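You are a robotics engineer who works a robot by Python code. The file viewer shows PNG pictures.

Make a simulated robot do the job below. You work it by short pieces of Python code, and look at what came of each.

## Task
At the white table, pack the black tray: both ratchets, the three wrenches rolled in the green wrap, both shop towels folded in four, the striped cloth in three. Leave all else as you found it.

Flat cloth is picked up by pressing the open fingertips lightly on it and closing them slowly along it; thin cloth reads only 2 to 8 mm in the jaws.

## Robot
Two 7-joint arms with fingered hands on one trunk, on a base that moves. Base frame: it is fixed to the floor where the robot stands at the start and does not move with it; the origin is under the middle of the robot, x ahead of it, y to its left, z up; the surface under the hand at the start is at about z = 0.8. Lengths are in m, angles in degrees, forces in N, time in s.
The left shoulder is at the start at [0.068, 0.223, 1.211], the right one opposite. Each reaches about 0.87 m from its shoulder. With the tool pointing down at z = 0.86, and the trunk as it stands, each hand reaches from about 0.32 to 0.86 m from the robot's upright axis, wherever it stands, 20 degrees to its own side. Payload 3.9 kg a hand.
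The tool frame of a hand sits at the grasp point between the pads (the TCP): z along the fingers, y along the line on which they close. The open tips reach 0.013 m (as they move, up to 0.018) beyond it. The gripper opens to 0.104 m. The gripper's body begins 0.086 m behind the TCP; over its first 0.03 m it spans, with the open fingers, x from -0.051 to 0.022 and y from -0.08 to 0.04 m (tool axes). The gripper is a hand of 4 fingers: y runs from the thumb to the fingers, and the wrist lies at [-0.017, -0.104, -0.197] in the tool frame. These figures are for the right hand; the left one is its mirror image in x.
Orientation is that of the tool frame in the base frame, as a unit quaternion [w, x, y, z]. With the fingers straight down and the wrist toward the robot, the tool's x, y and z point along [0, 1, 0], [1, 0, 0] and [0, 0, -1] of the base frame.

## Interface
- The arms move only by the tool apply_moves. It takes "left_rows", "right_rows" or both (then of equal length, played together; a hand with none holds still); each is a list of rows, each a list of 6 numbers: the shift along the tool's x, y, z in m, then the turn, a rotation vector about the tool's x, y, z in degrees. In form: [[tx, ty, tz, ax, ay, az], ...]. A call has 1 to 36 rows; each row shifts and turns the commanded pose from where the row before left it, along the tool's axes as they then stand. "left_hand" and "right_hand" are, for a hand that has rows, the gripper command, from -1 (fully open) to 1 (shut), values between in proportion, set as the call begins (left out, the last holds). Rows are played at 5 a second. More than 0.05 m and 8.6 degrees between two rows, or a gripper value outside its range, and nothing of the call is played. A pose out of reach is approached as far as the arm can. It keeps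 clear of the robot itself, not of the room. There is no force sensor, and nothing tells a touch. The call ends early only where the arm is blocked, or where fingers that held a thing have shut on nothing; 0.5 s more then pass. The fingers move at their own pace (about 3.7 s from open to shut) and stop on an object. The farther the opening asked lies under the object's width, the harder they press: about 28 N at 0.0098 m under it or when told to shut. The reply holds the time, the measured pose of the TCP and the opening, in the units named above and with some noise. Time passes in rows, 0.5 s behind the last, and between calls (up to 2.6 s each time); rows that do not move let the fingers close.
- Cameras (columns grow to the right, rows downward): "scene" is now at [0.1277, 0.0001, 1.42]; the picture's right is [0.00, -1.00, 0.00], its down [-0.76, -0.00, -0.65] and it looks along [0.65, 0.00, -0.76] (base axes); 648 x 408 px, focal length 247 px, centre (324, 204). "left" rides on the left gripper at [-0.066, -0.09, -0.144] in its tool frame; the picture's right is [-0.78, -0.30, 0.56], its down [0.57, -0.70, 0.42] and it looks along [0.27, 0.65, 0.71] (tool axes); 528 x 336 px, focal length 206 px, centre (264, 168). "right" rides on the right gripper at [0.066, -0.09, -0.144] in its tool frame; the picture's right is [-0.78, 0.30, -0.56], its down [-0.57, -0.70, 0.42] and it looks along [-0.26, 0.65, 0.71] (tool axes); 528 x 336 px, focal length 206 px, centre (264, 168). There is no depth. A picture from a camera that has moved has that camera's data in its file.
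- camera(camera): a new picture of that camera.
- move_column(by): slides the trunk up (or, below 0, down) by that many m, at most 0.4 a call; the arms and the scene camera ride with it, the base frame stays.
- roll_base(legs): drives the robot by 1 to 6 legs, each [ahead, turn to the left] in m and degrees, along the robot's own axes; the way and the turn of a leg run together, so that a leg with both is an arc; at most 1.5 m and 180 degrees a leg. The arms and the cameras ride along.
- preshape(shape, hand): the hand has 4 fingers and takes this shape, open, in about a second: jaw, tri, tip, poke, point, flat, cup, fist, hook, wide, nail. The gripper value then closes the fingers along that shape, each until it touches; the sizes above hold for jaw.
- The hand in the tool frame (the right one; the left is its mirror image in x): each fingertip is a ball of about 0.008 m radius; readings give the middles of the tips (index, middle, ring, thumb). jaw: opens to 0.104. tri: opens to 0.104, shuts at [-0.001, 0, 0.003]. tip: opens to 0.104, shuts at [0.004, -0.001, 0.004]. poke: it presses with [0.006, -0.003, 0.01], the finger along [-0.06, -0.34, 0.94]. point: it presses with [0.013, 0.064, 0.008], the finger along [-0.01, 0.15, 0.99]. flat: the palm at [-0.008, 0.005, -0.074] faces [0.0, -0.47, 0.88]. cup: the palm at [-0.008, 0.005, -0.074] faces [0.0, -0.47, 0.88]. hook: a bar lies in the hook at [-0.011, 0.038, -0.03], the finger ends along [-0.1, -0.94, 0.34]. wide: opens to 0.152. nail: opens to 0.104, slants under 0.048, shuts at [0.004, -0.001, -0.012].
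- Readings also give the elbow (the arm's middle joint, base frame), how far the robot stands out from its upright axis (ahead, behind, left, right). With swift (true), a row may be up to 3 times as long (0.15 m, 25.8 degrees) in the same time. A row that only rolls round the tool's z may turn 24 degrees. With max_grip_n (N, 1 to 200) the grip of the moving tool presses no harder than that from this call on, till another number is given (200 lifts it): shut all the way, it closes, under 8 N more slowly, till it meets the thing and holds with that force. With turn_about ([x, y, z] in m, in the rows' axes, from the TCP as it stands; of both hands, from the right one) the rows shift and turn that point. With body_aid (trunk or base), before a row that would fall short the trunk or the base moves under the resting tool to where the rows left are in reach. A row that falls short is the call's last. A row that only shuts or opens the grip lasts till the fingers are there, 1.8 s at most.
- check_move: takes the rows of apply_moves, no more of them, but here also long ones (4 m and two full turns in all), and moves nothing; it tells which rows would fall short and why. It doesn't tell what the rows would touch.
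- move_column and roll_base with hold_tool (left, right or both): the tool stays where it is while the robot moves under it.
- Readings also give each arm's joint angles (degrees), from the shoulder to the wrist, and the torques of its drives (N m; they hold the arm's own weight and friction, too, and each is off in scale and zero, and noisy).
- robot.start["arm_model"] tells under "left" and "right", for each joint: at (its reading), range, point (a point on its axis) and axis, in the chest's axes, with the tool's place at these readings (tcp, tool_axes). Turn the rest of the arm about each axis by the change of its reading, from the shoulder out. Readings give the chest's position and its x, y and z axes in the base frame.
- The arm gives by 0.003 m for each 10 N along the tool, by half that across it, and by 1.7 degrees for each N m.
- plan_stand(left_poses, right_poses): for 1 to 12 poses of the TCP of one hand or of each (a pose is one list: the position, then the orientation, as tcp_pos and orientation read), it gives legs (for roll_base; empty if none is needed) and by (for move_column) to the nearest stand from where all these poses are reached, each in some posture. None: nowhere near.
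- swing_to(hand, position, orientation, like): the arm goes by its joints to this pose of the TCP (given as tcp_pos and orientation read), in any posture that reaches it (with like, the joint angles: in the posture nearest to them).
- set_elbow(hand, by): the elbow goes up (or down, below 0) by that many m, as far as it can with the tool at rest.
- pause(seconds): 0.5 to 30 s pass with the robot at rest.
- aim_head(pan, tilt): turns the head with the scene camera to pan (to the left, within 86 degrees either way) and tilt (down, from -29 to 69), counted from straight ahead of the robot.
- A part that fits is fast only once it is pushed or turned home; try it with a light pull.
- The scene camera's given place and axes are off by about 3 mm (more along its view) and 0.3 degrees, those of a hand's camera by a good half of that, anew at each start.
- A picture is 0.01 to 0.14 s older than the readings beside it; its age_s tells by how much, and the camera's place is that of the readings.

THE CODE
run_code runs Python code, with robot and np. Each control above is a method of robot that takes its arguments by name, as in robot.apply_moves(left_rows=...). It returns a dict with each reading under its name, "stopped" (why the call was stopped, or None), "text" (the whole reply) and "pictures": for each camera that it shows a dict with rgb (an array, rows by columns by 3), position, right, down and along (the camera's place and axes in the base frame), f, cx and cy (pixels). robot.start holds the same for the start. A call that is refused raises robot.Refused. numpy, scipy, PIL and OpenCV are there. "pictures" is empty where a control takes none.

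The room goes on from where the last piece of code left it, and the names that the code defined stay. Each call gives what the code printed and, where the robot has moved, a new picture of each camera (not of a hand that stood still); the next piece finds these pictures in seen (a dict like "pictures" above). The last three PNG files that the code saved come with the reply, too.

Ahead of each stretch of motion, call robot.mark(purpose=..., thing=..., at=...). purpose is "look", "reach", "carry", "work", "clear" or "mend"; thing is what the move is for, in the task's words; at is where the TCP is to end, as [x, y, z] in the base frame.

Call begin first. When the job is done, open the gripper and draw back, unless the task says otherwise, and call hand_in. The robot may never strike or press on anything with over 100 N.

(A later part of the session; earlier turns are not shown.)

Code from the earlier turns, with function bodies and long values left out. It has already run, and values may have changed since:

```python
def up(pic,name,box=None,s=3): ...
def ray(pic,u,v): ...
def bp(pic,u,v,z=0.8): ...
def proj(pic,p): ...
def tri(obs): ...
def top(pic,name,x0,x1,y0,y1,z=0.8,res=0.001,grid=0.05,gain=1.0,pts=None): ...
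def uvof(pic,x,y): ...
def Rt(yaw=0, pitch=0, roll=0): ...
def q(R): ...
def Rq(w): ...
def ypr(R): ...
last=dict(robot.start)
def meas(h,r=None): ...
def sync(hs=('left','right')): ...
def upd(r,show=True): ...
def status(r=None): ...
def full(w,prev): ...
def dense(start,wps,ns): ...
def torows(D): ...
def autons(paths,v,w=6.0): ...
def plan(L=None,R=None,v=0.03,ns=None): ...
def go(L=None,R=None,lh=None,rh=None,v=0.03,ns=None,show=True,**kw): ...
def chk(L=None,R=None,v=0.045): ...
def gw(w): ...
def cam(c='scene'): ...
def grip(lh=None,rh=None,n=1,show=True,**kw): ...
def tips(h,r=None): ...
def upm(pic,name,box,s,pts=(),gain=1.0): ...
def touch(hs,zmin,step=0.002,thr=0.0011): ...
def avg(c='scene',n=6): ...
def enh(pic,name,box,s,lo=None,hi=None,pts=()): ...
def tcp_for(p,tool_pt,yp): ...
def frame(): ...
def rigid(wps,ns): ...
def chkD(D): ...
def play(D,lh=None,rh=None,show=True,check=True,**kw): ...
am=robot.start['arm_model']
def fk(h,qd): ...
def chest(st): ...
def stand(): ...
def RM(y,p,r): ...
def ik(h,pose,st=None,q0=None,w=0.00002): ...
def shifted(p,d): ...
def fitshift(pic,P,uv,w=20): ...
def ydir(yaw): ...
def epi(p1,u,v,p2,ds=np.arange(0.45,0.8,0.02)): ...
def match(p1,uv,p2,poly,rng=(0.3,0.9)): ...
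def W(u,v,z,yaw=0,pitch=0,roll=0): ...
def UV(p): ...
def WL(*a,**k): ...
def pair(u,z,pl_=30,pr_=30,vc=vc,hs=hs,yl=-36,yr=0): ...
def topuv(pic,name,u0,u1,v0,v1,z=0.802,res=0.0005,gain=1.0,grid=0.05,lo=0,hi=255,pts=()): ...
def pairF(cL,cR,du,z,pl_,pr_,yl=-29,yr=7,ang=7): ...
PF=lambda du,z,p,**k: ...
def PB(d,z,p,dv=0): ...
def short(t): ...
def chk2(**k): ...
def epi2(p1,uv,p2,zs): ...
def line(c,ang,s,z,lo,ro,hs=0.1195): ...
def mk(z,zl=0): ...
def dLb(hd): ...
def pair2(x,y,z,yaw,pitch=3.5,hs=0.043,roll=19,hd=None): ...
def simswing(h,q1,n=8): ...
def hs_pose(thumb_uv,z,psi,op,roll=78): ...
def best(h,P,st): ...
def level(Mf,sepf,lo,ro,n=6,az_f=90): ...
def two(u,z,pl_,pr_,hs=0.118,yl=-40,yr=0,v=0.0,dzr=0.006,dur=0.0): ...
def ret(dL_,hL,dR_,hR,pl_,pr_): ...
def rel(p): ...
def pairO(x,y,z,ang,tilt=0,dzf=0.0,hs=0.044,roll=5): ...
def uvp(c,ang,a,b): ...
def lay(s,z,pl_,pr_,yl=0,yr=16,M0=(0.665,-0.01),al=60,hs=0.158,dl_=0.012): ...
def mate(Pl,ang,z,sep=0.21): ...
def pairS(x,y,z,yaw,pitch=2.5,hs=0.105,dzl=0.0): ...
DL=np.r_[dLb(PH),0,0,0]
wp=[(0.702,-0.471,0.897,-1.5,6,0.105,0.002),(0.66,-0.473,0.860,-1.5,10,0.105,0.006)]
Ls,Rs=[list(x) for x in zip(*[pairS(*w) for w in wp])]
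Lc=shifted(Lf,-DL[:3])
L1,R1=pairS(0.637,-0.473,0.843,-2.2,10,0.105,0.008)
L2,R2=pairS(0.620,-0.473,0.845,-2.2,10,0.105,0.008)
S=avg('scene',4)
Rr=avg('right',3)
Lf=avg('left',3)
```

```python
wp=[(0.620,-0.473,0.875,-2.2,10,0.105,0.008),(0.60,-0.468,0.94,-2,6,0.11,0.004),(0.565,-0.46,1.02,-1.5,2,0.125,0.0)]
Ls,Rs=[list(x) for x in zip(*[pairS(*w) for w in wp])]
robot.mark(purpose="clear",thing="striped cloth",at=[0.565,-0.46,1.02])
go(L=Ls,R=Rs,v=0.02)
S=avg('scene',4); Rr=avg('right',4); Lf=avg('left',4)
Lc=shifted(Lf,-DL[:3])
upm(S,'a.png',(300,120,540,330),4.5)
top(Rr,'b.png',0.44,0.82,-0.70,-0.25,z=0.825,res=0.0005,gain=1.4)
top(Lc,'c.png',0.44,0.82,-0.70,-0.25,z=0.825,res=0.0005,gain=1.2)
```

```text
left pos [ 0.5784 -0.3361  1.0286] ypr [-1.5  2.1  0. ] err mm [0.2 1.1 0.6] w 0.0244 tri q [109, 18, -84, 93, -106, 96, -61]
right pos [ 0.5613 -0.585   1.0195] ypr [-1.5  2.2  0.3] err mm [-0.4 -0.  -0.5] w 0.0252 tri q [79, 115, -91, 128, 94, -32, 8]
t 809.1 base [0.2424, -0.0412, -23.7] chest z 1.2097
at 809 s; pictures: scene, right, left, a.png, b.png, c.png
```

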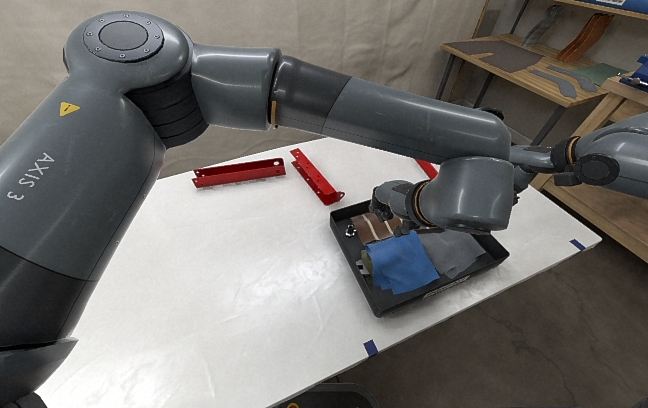

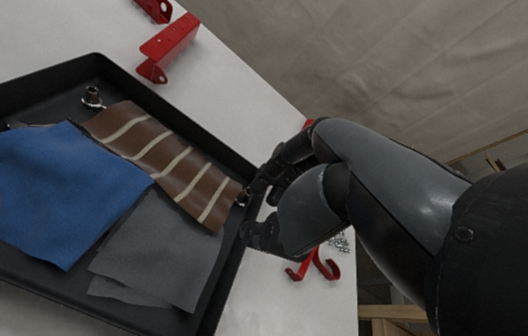

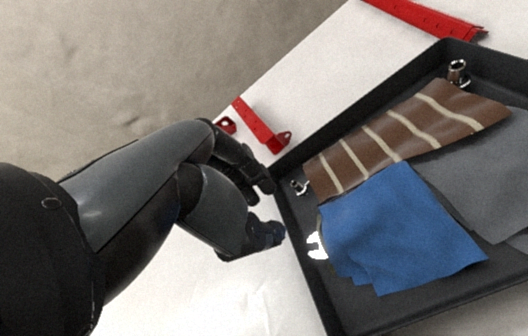

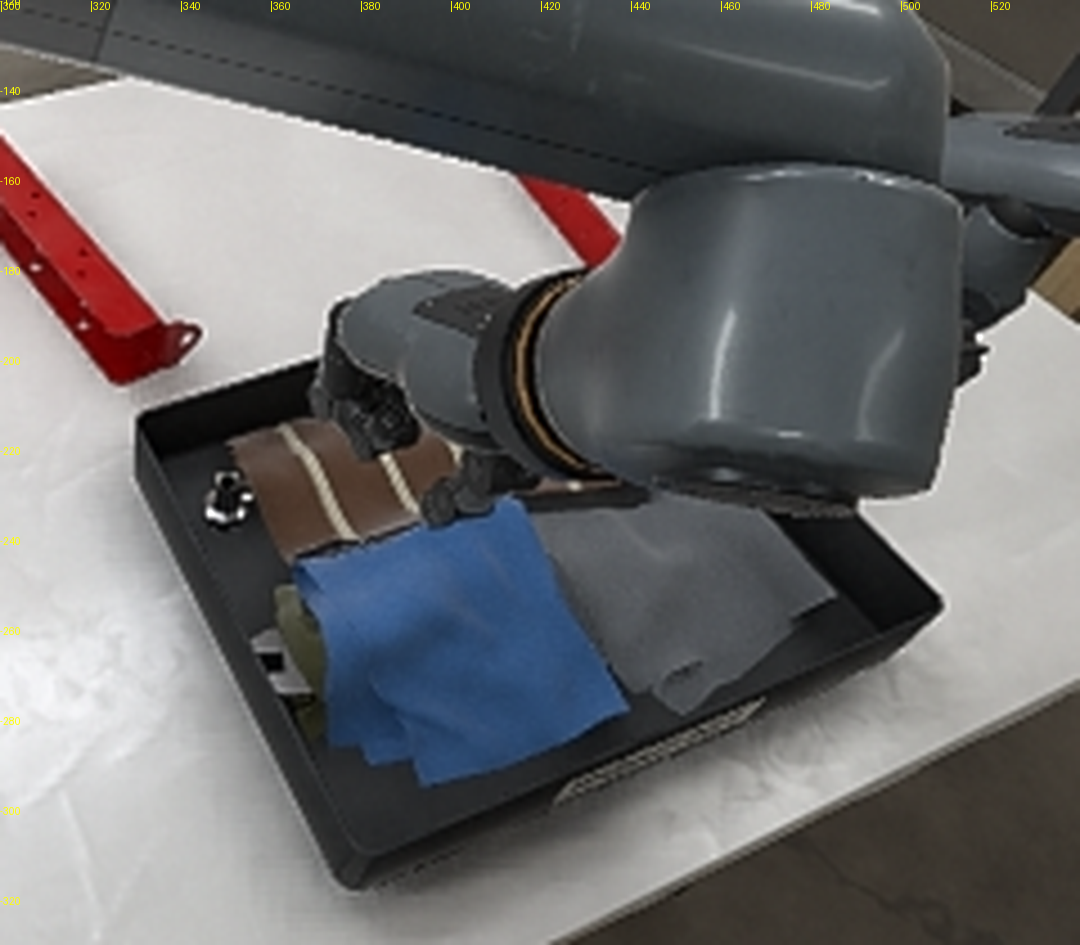

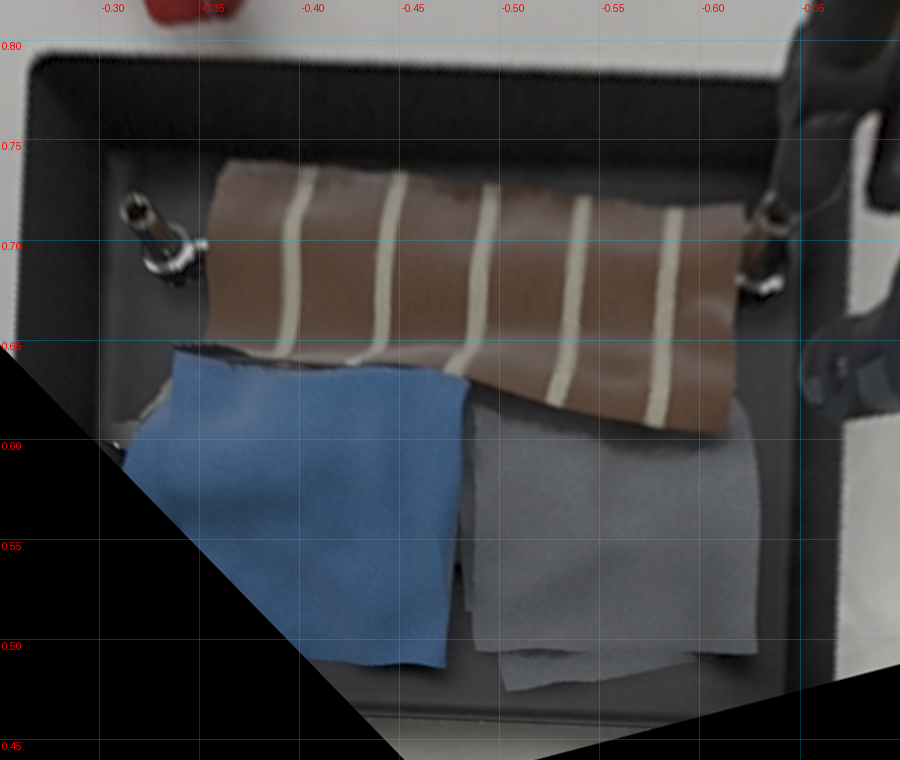

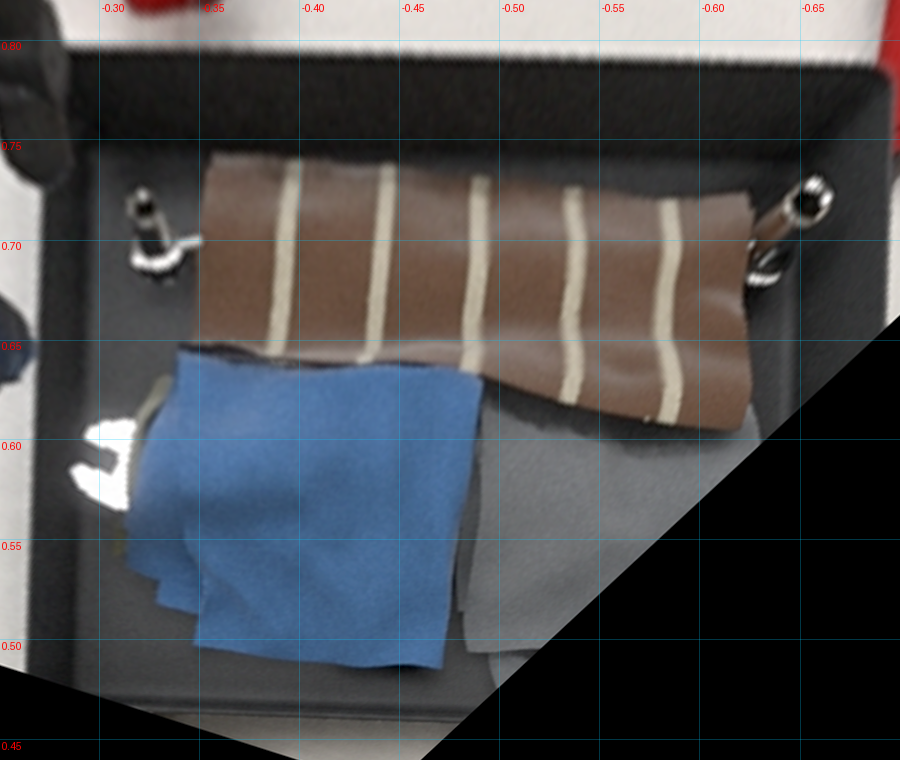

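```python
upm(Rr,'a.png',(0,40,290,336),3.6,gain=1.5)
upm(Lc,'b.png',(270,30,528,320),3.6,gain=1.2)
C=[tri([(Rr,125,100),(Lc,303,164),(S,349,217.5)]),tri([(Rr,79,125),(Lc,319,203)]),tri([(Rr,216,235),(Lc,513,113)]),tri([(Rr,243,185),(Lc,436,78)])]
for c in C: print(c)
```

```text
(array([ 0.7556, -0.3523,  0.807 ]), [array([ 3.5, -1.2]), array([-1. ,  1.7]), array([0.8, 1.1])])
(array([ 0.6609, -0.341 ,  0.8024]), [array([ 0.6, -0.6]), array([0.4, 0.5])])
(array([ 0.596 , -0.6073,  0.8436]), [array([ 0.6, -1.1]), array([1.4, 1.1])])
(array([ 0.7212, -0.6217,  0.8248]), [array([ 0.4, -0.6]), array([0.6, 0.7])])
at 809 s; pictures: a.png, b.png
```

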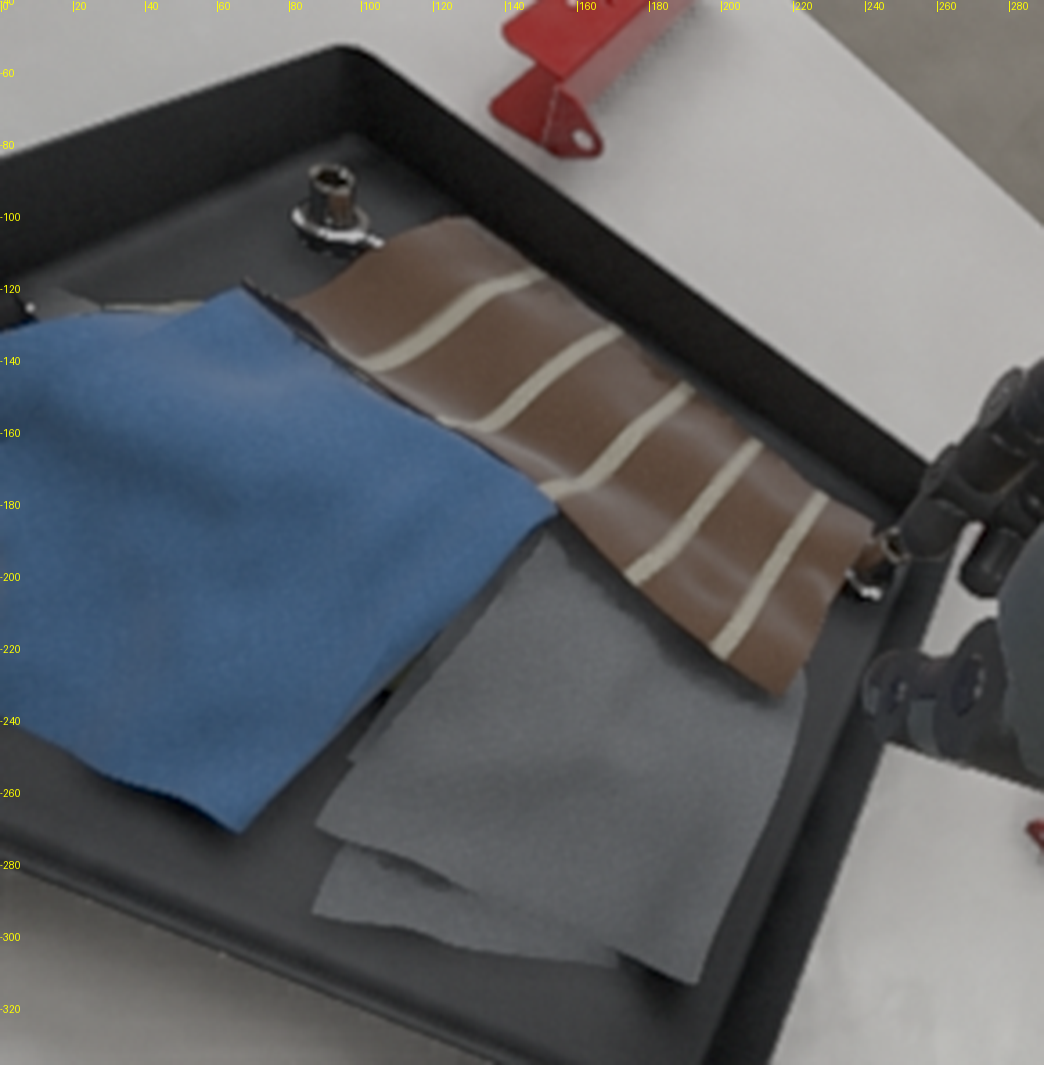

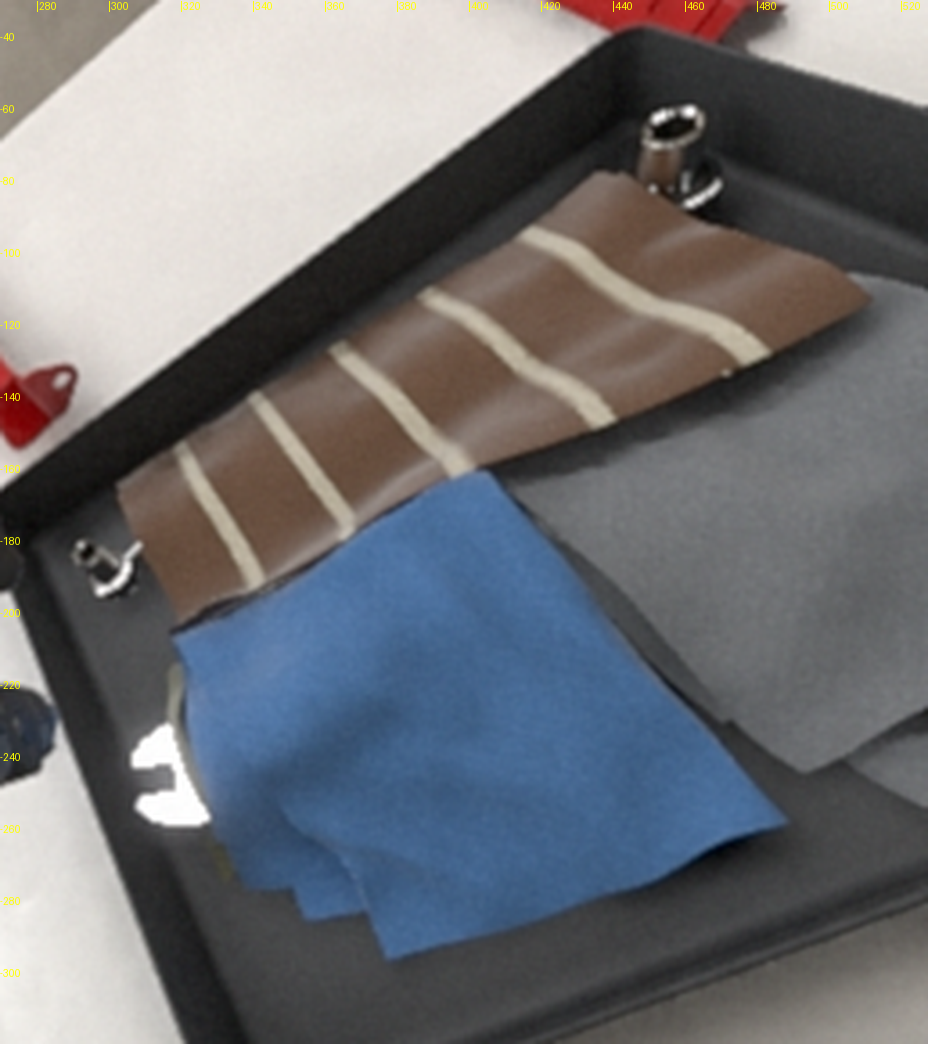

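```python
Lf1=[0.56,-0.10,1.06,5,0,0]; Rf1=[0.47,-0.70,1.05,-15,0,0]
print(chk2(L=[Lf1],R=[Rf1]))
print(last['left_elbow'],last['right_elbow'])
```

```text
every row is in reach
[0.641, -0.0392, 1.322] [0.119, -0.5258, 1.3127]
at 809 s; pictures: scene
```

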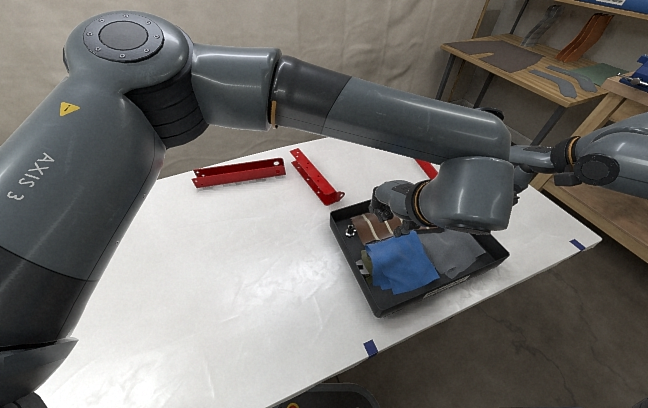

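```python
for p in [[0.64,-0.08,1.05,10,0,0],[0.62,0.0,1.05,15,0,0],[0.66,-0.12,1.05,5,0,0]]:
    print(p,ik('left',p,q0=last['left_joint angles']))
for p in [[0.47,-0.70,1.05,-15,0,0],[0.48,-0.70,1.05,-25,0,0]]:
    print(p,ik('right',p,q0=last['right_joint angles']))
print(am['left']['range'],am['right']['range'])
print(chk2(L=[[0.64,-0.06,1.05,12,0,0]],R=[[0.48,-0.70,1.05,-20,0,0]]))
```

```text
[0.64, -0.08, 1.05, 10, 0, 0] ([106, 71, -87, 138, -103, 95, -59], 0.0, [0.66, 0.22, 1.35])
[0.62, 0.0, 1.05, 15, 0, 0] ([163, 64, -147, 144, -86, 64, -59], 18.5, [0.53, 0.21, 1.49])
[0.66, -0.12, 1.05, 5, 0, 0] ([105, 66, -88, 131, -105, 92, -65], 0.0, [0.67, 0.19, 1.35])
[0.47, -0.7, 1.05, -15, 0, 0] ([81, 125, -92, 117, 108, -40, -4], 0.0, [0.08, -0.5, 1.32])
[0.48, -0.7, 1.05, -25, 0, 0] ([78, 124, -90, 120, 94, -38, 16], 0.0, [0.08, -0.5, 1.32])
[[-66.0, 170.0], [-23.0, 147.0], [-147.0, 147.0], [2.0, 144.0], [-164.0, 164.0], [-115.0, 115.0], [-172.0, 172.0]] [[-66.0, 170.0], [-23.0, 147.0], [-147.0, 147.0], [2.0, 144.0], [-164.0, 164.0], [-115.0, 115.0], [-172.0, 172.0]]
every row is in reach
at 809 s; pictures: scene
```

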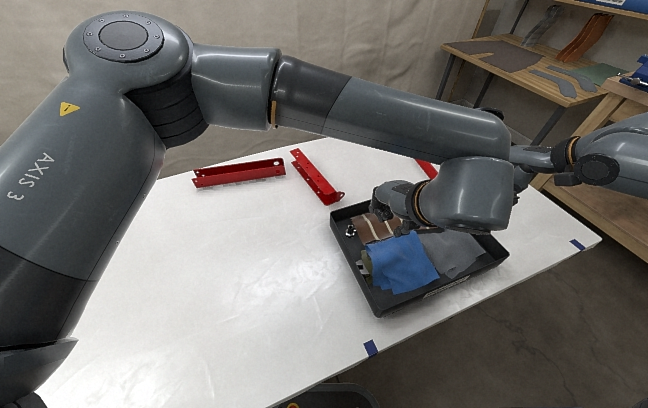

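```python
robot.mark(purpose="clear",thing="black tray",at=[0.67,-0.13,1.04])
go(L=[[0.67,-0.13,1.04,5,0,0]],R=[[0.49,-0.69,1.04,-22,0,0]],lh=-1,rh=-1,ns=[12])
S=avg('scene',6); Rr=avg('right',4)
upm(S,'a.png',(300,120,540,330),4.5)
S0=robot.start['pictures']['scene']
a=top(S0,None,0.35,1.3,-1.15,0.5,z=0.81,res=0.0015); b=top(S,None,0.35,1.3,-1.15,0.5,z=0.81,res=0.0015)
top(S0,'b.png',0.35,1.3,-1.15,0.5,z=0.81,res=0.0015,grid=0.1); top(S,'c.png',0.35,1.3,-1.15,0.5,z=0.81,res=0.0015,grid=0.1)
```

```text
left pos [ 0.6704 -0.1288  1.0401] ypr [ 4.6  0.2 -0.2] err mm [0.4 1.2 0.1] w 0.0952 tri q [104, 64, -88, 128, -107, 91, -65]
right pos [ 0.4899 -0.69    1.0401] ypr [-21.8   0.1  -0.1] err mm [-0.1  0.   0.1] w 0.096 tri q [82, 123, -95, 121, 94, -38, 14]
t 811.8 base [0.2424, -0.0412, -23.7] chest z 1.2091
at 820 s; pictures: scene, right, left, a.png, b.png, c.png
```

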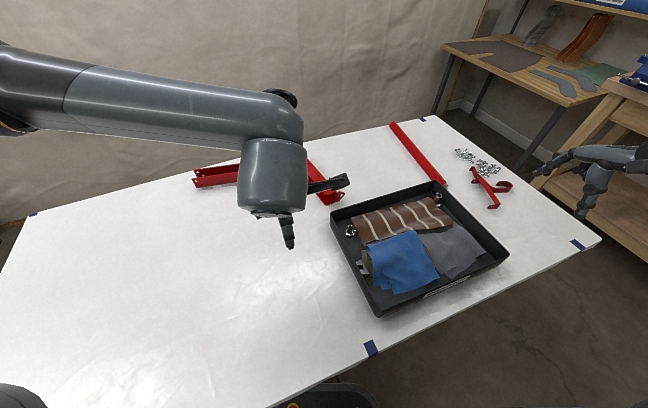

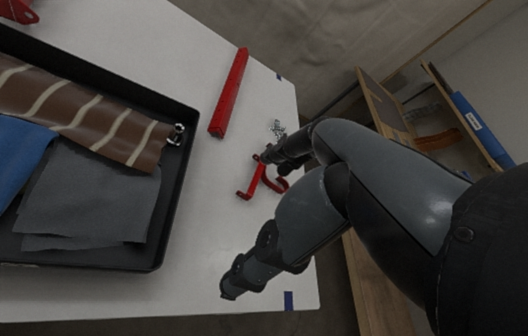

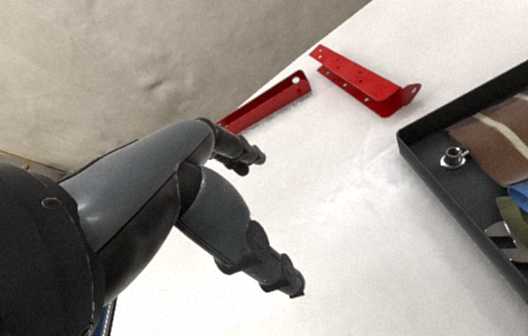

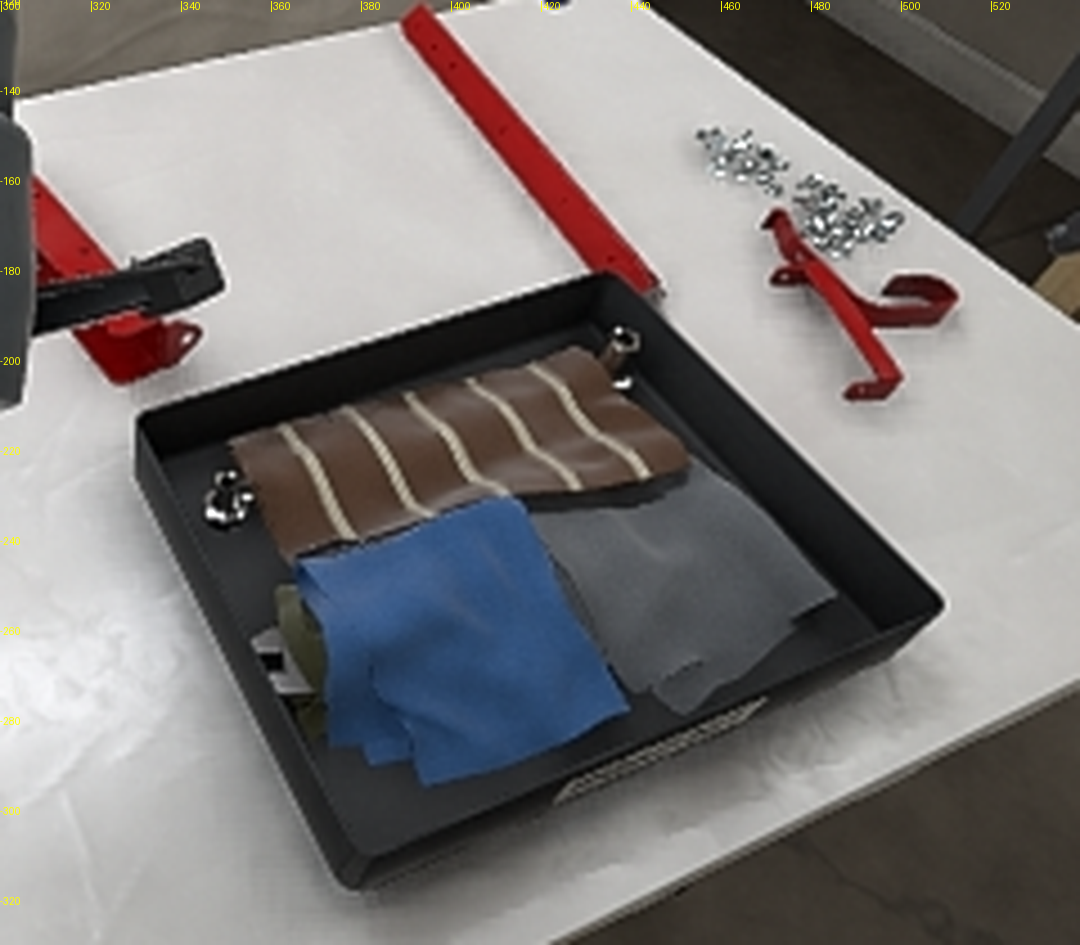

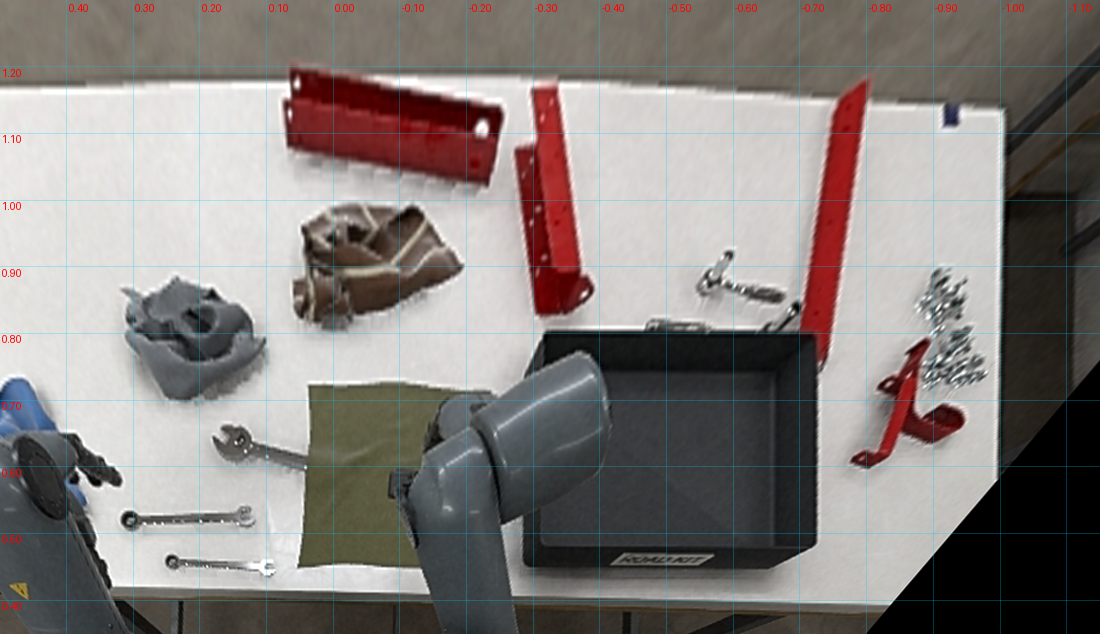

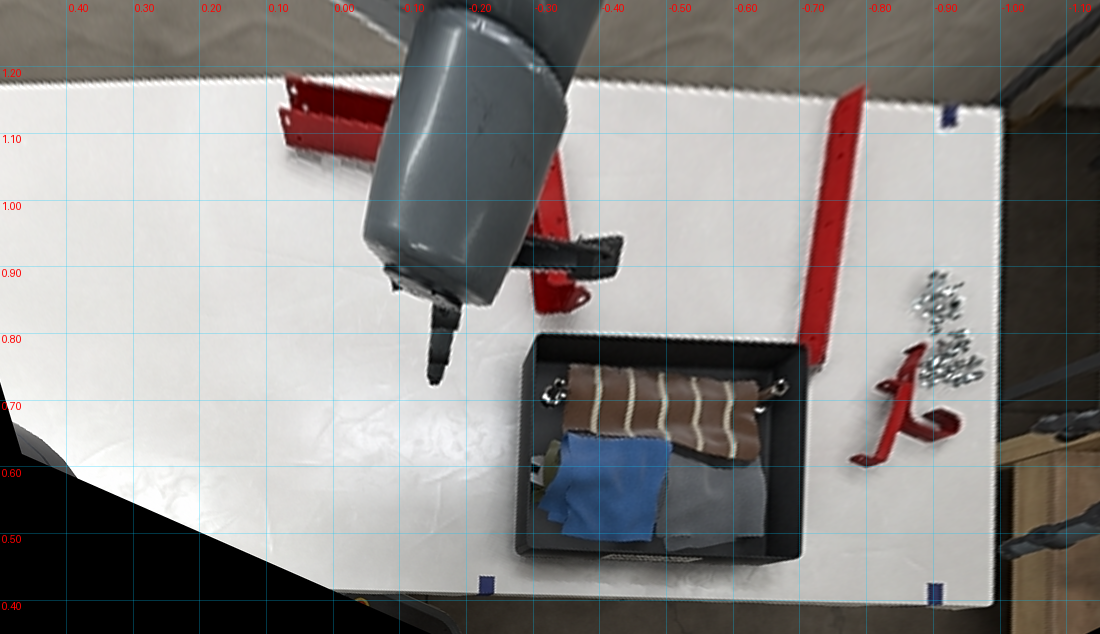

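```python
Lf=avg('left',6); Rr=avg('right',6)
upm(Lf,'a.png',(400,70,528,300),5,gain=1.3)
upm(Rr,'b.png',(0,30,220,290),4.2,gain=1.6)
status()
```

```text
left pos [ 0.6704 -0.1288  1.0401] ypr [ 4.6  0.2 -0.2] err mm [0.4 1.2 0.1] w 0.0952 tri q [104, 64, -88, 128, -107, 91, -65]
right pos [ 0.4899 -0.69    1.0401] ypr [-21.8   0.1  -0.1] err mm [-0.1  0.   0.1] w 0.096 tri q [82, 123, -95, 121, 94, -38, 14]
t 811.8 base [0.2424, -0.0412, -23.7] chest z 1.2091
at 829 s; pictures: a.png, b.png
```

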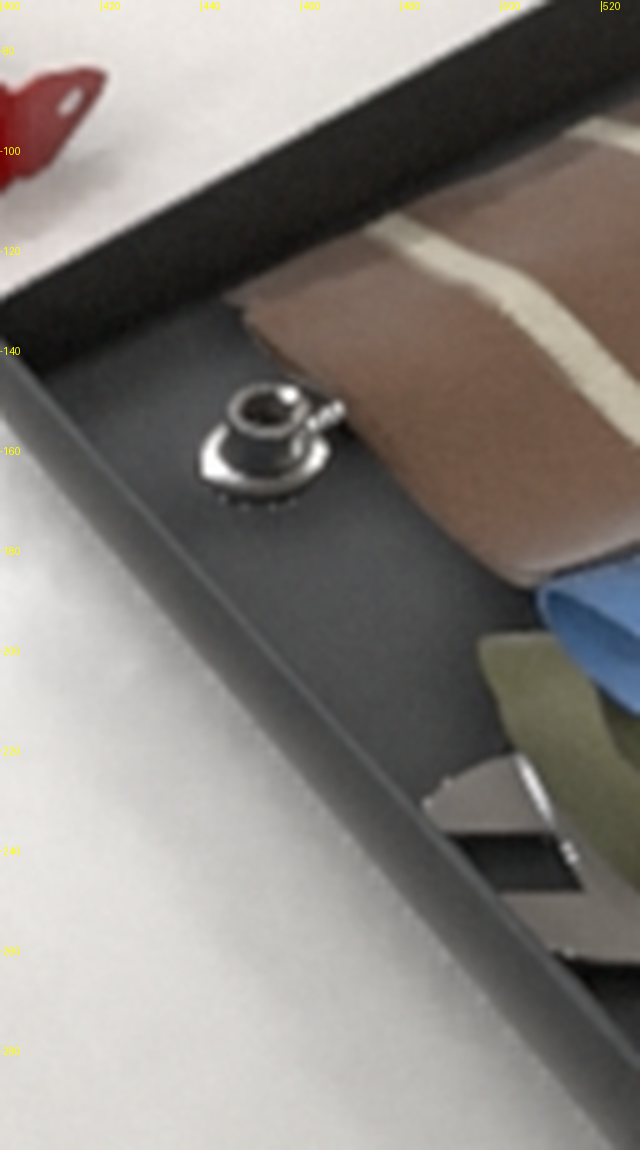

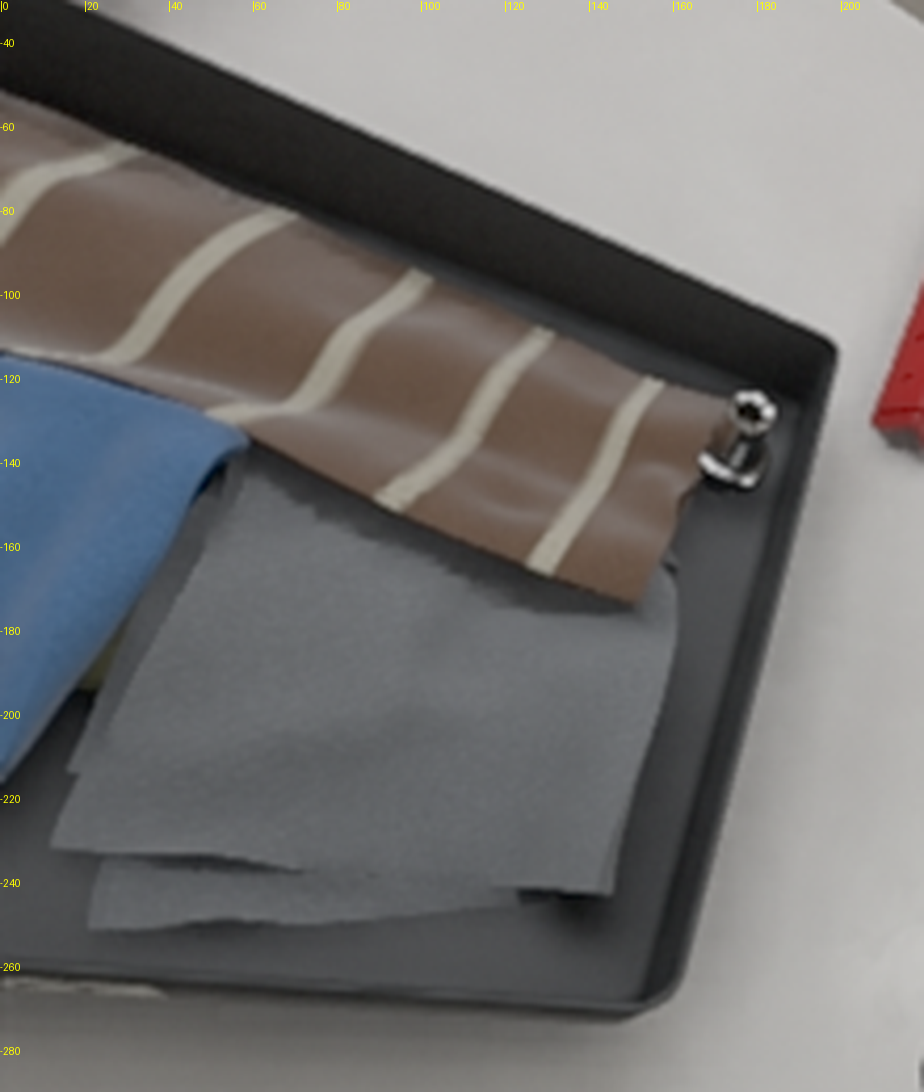

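Request:
hand_in()

```text
Handed in.
```

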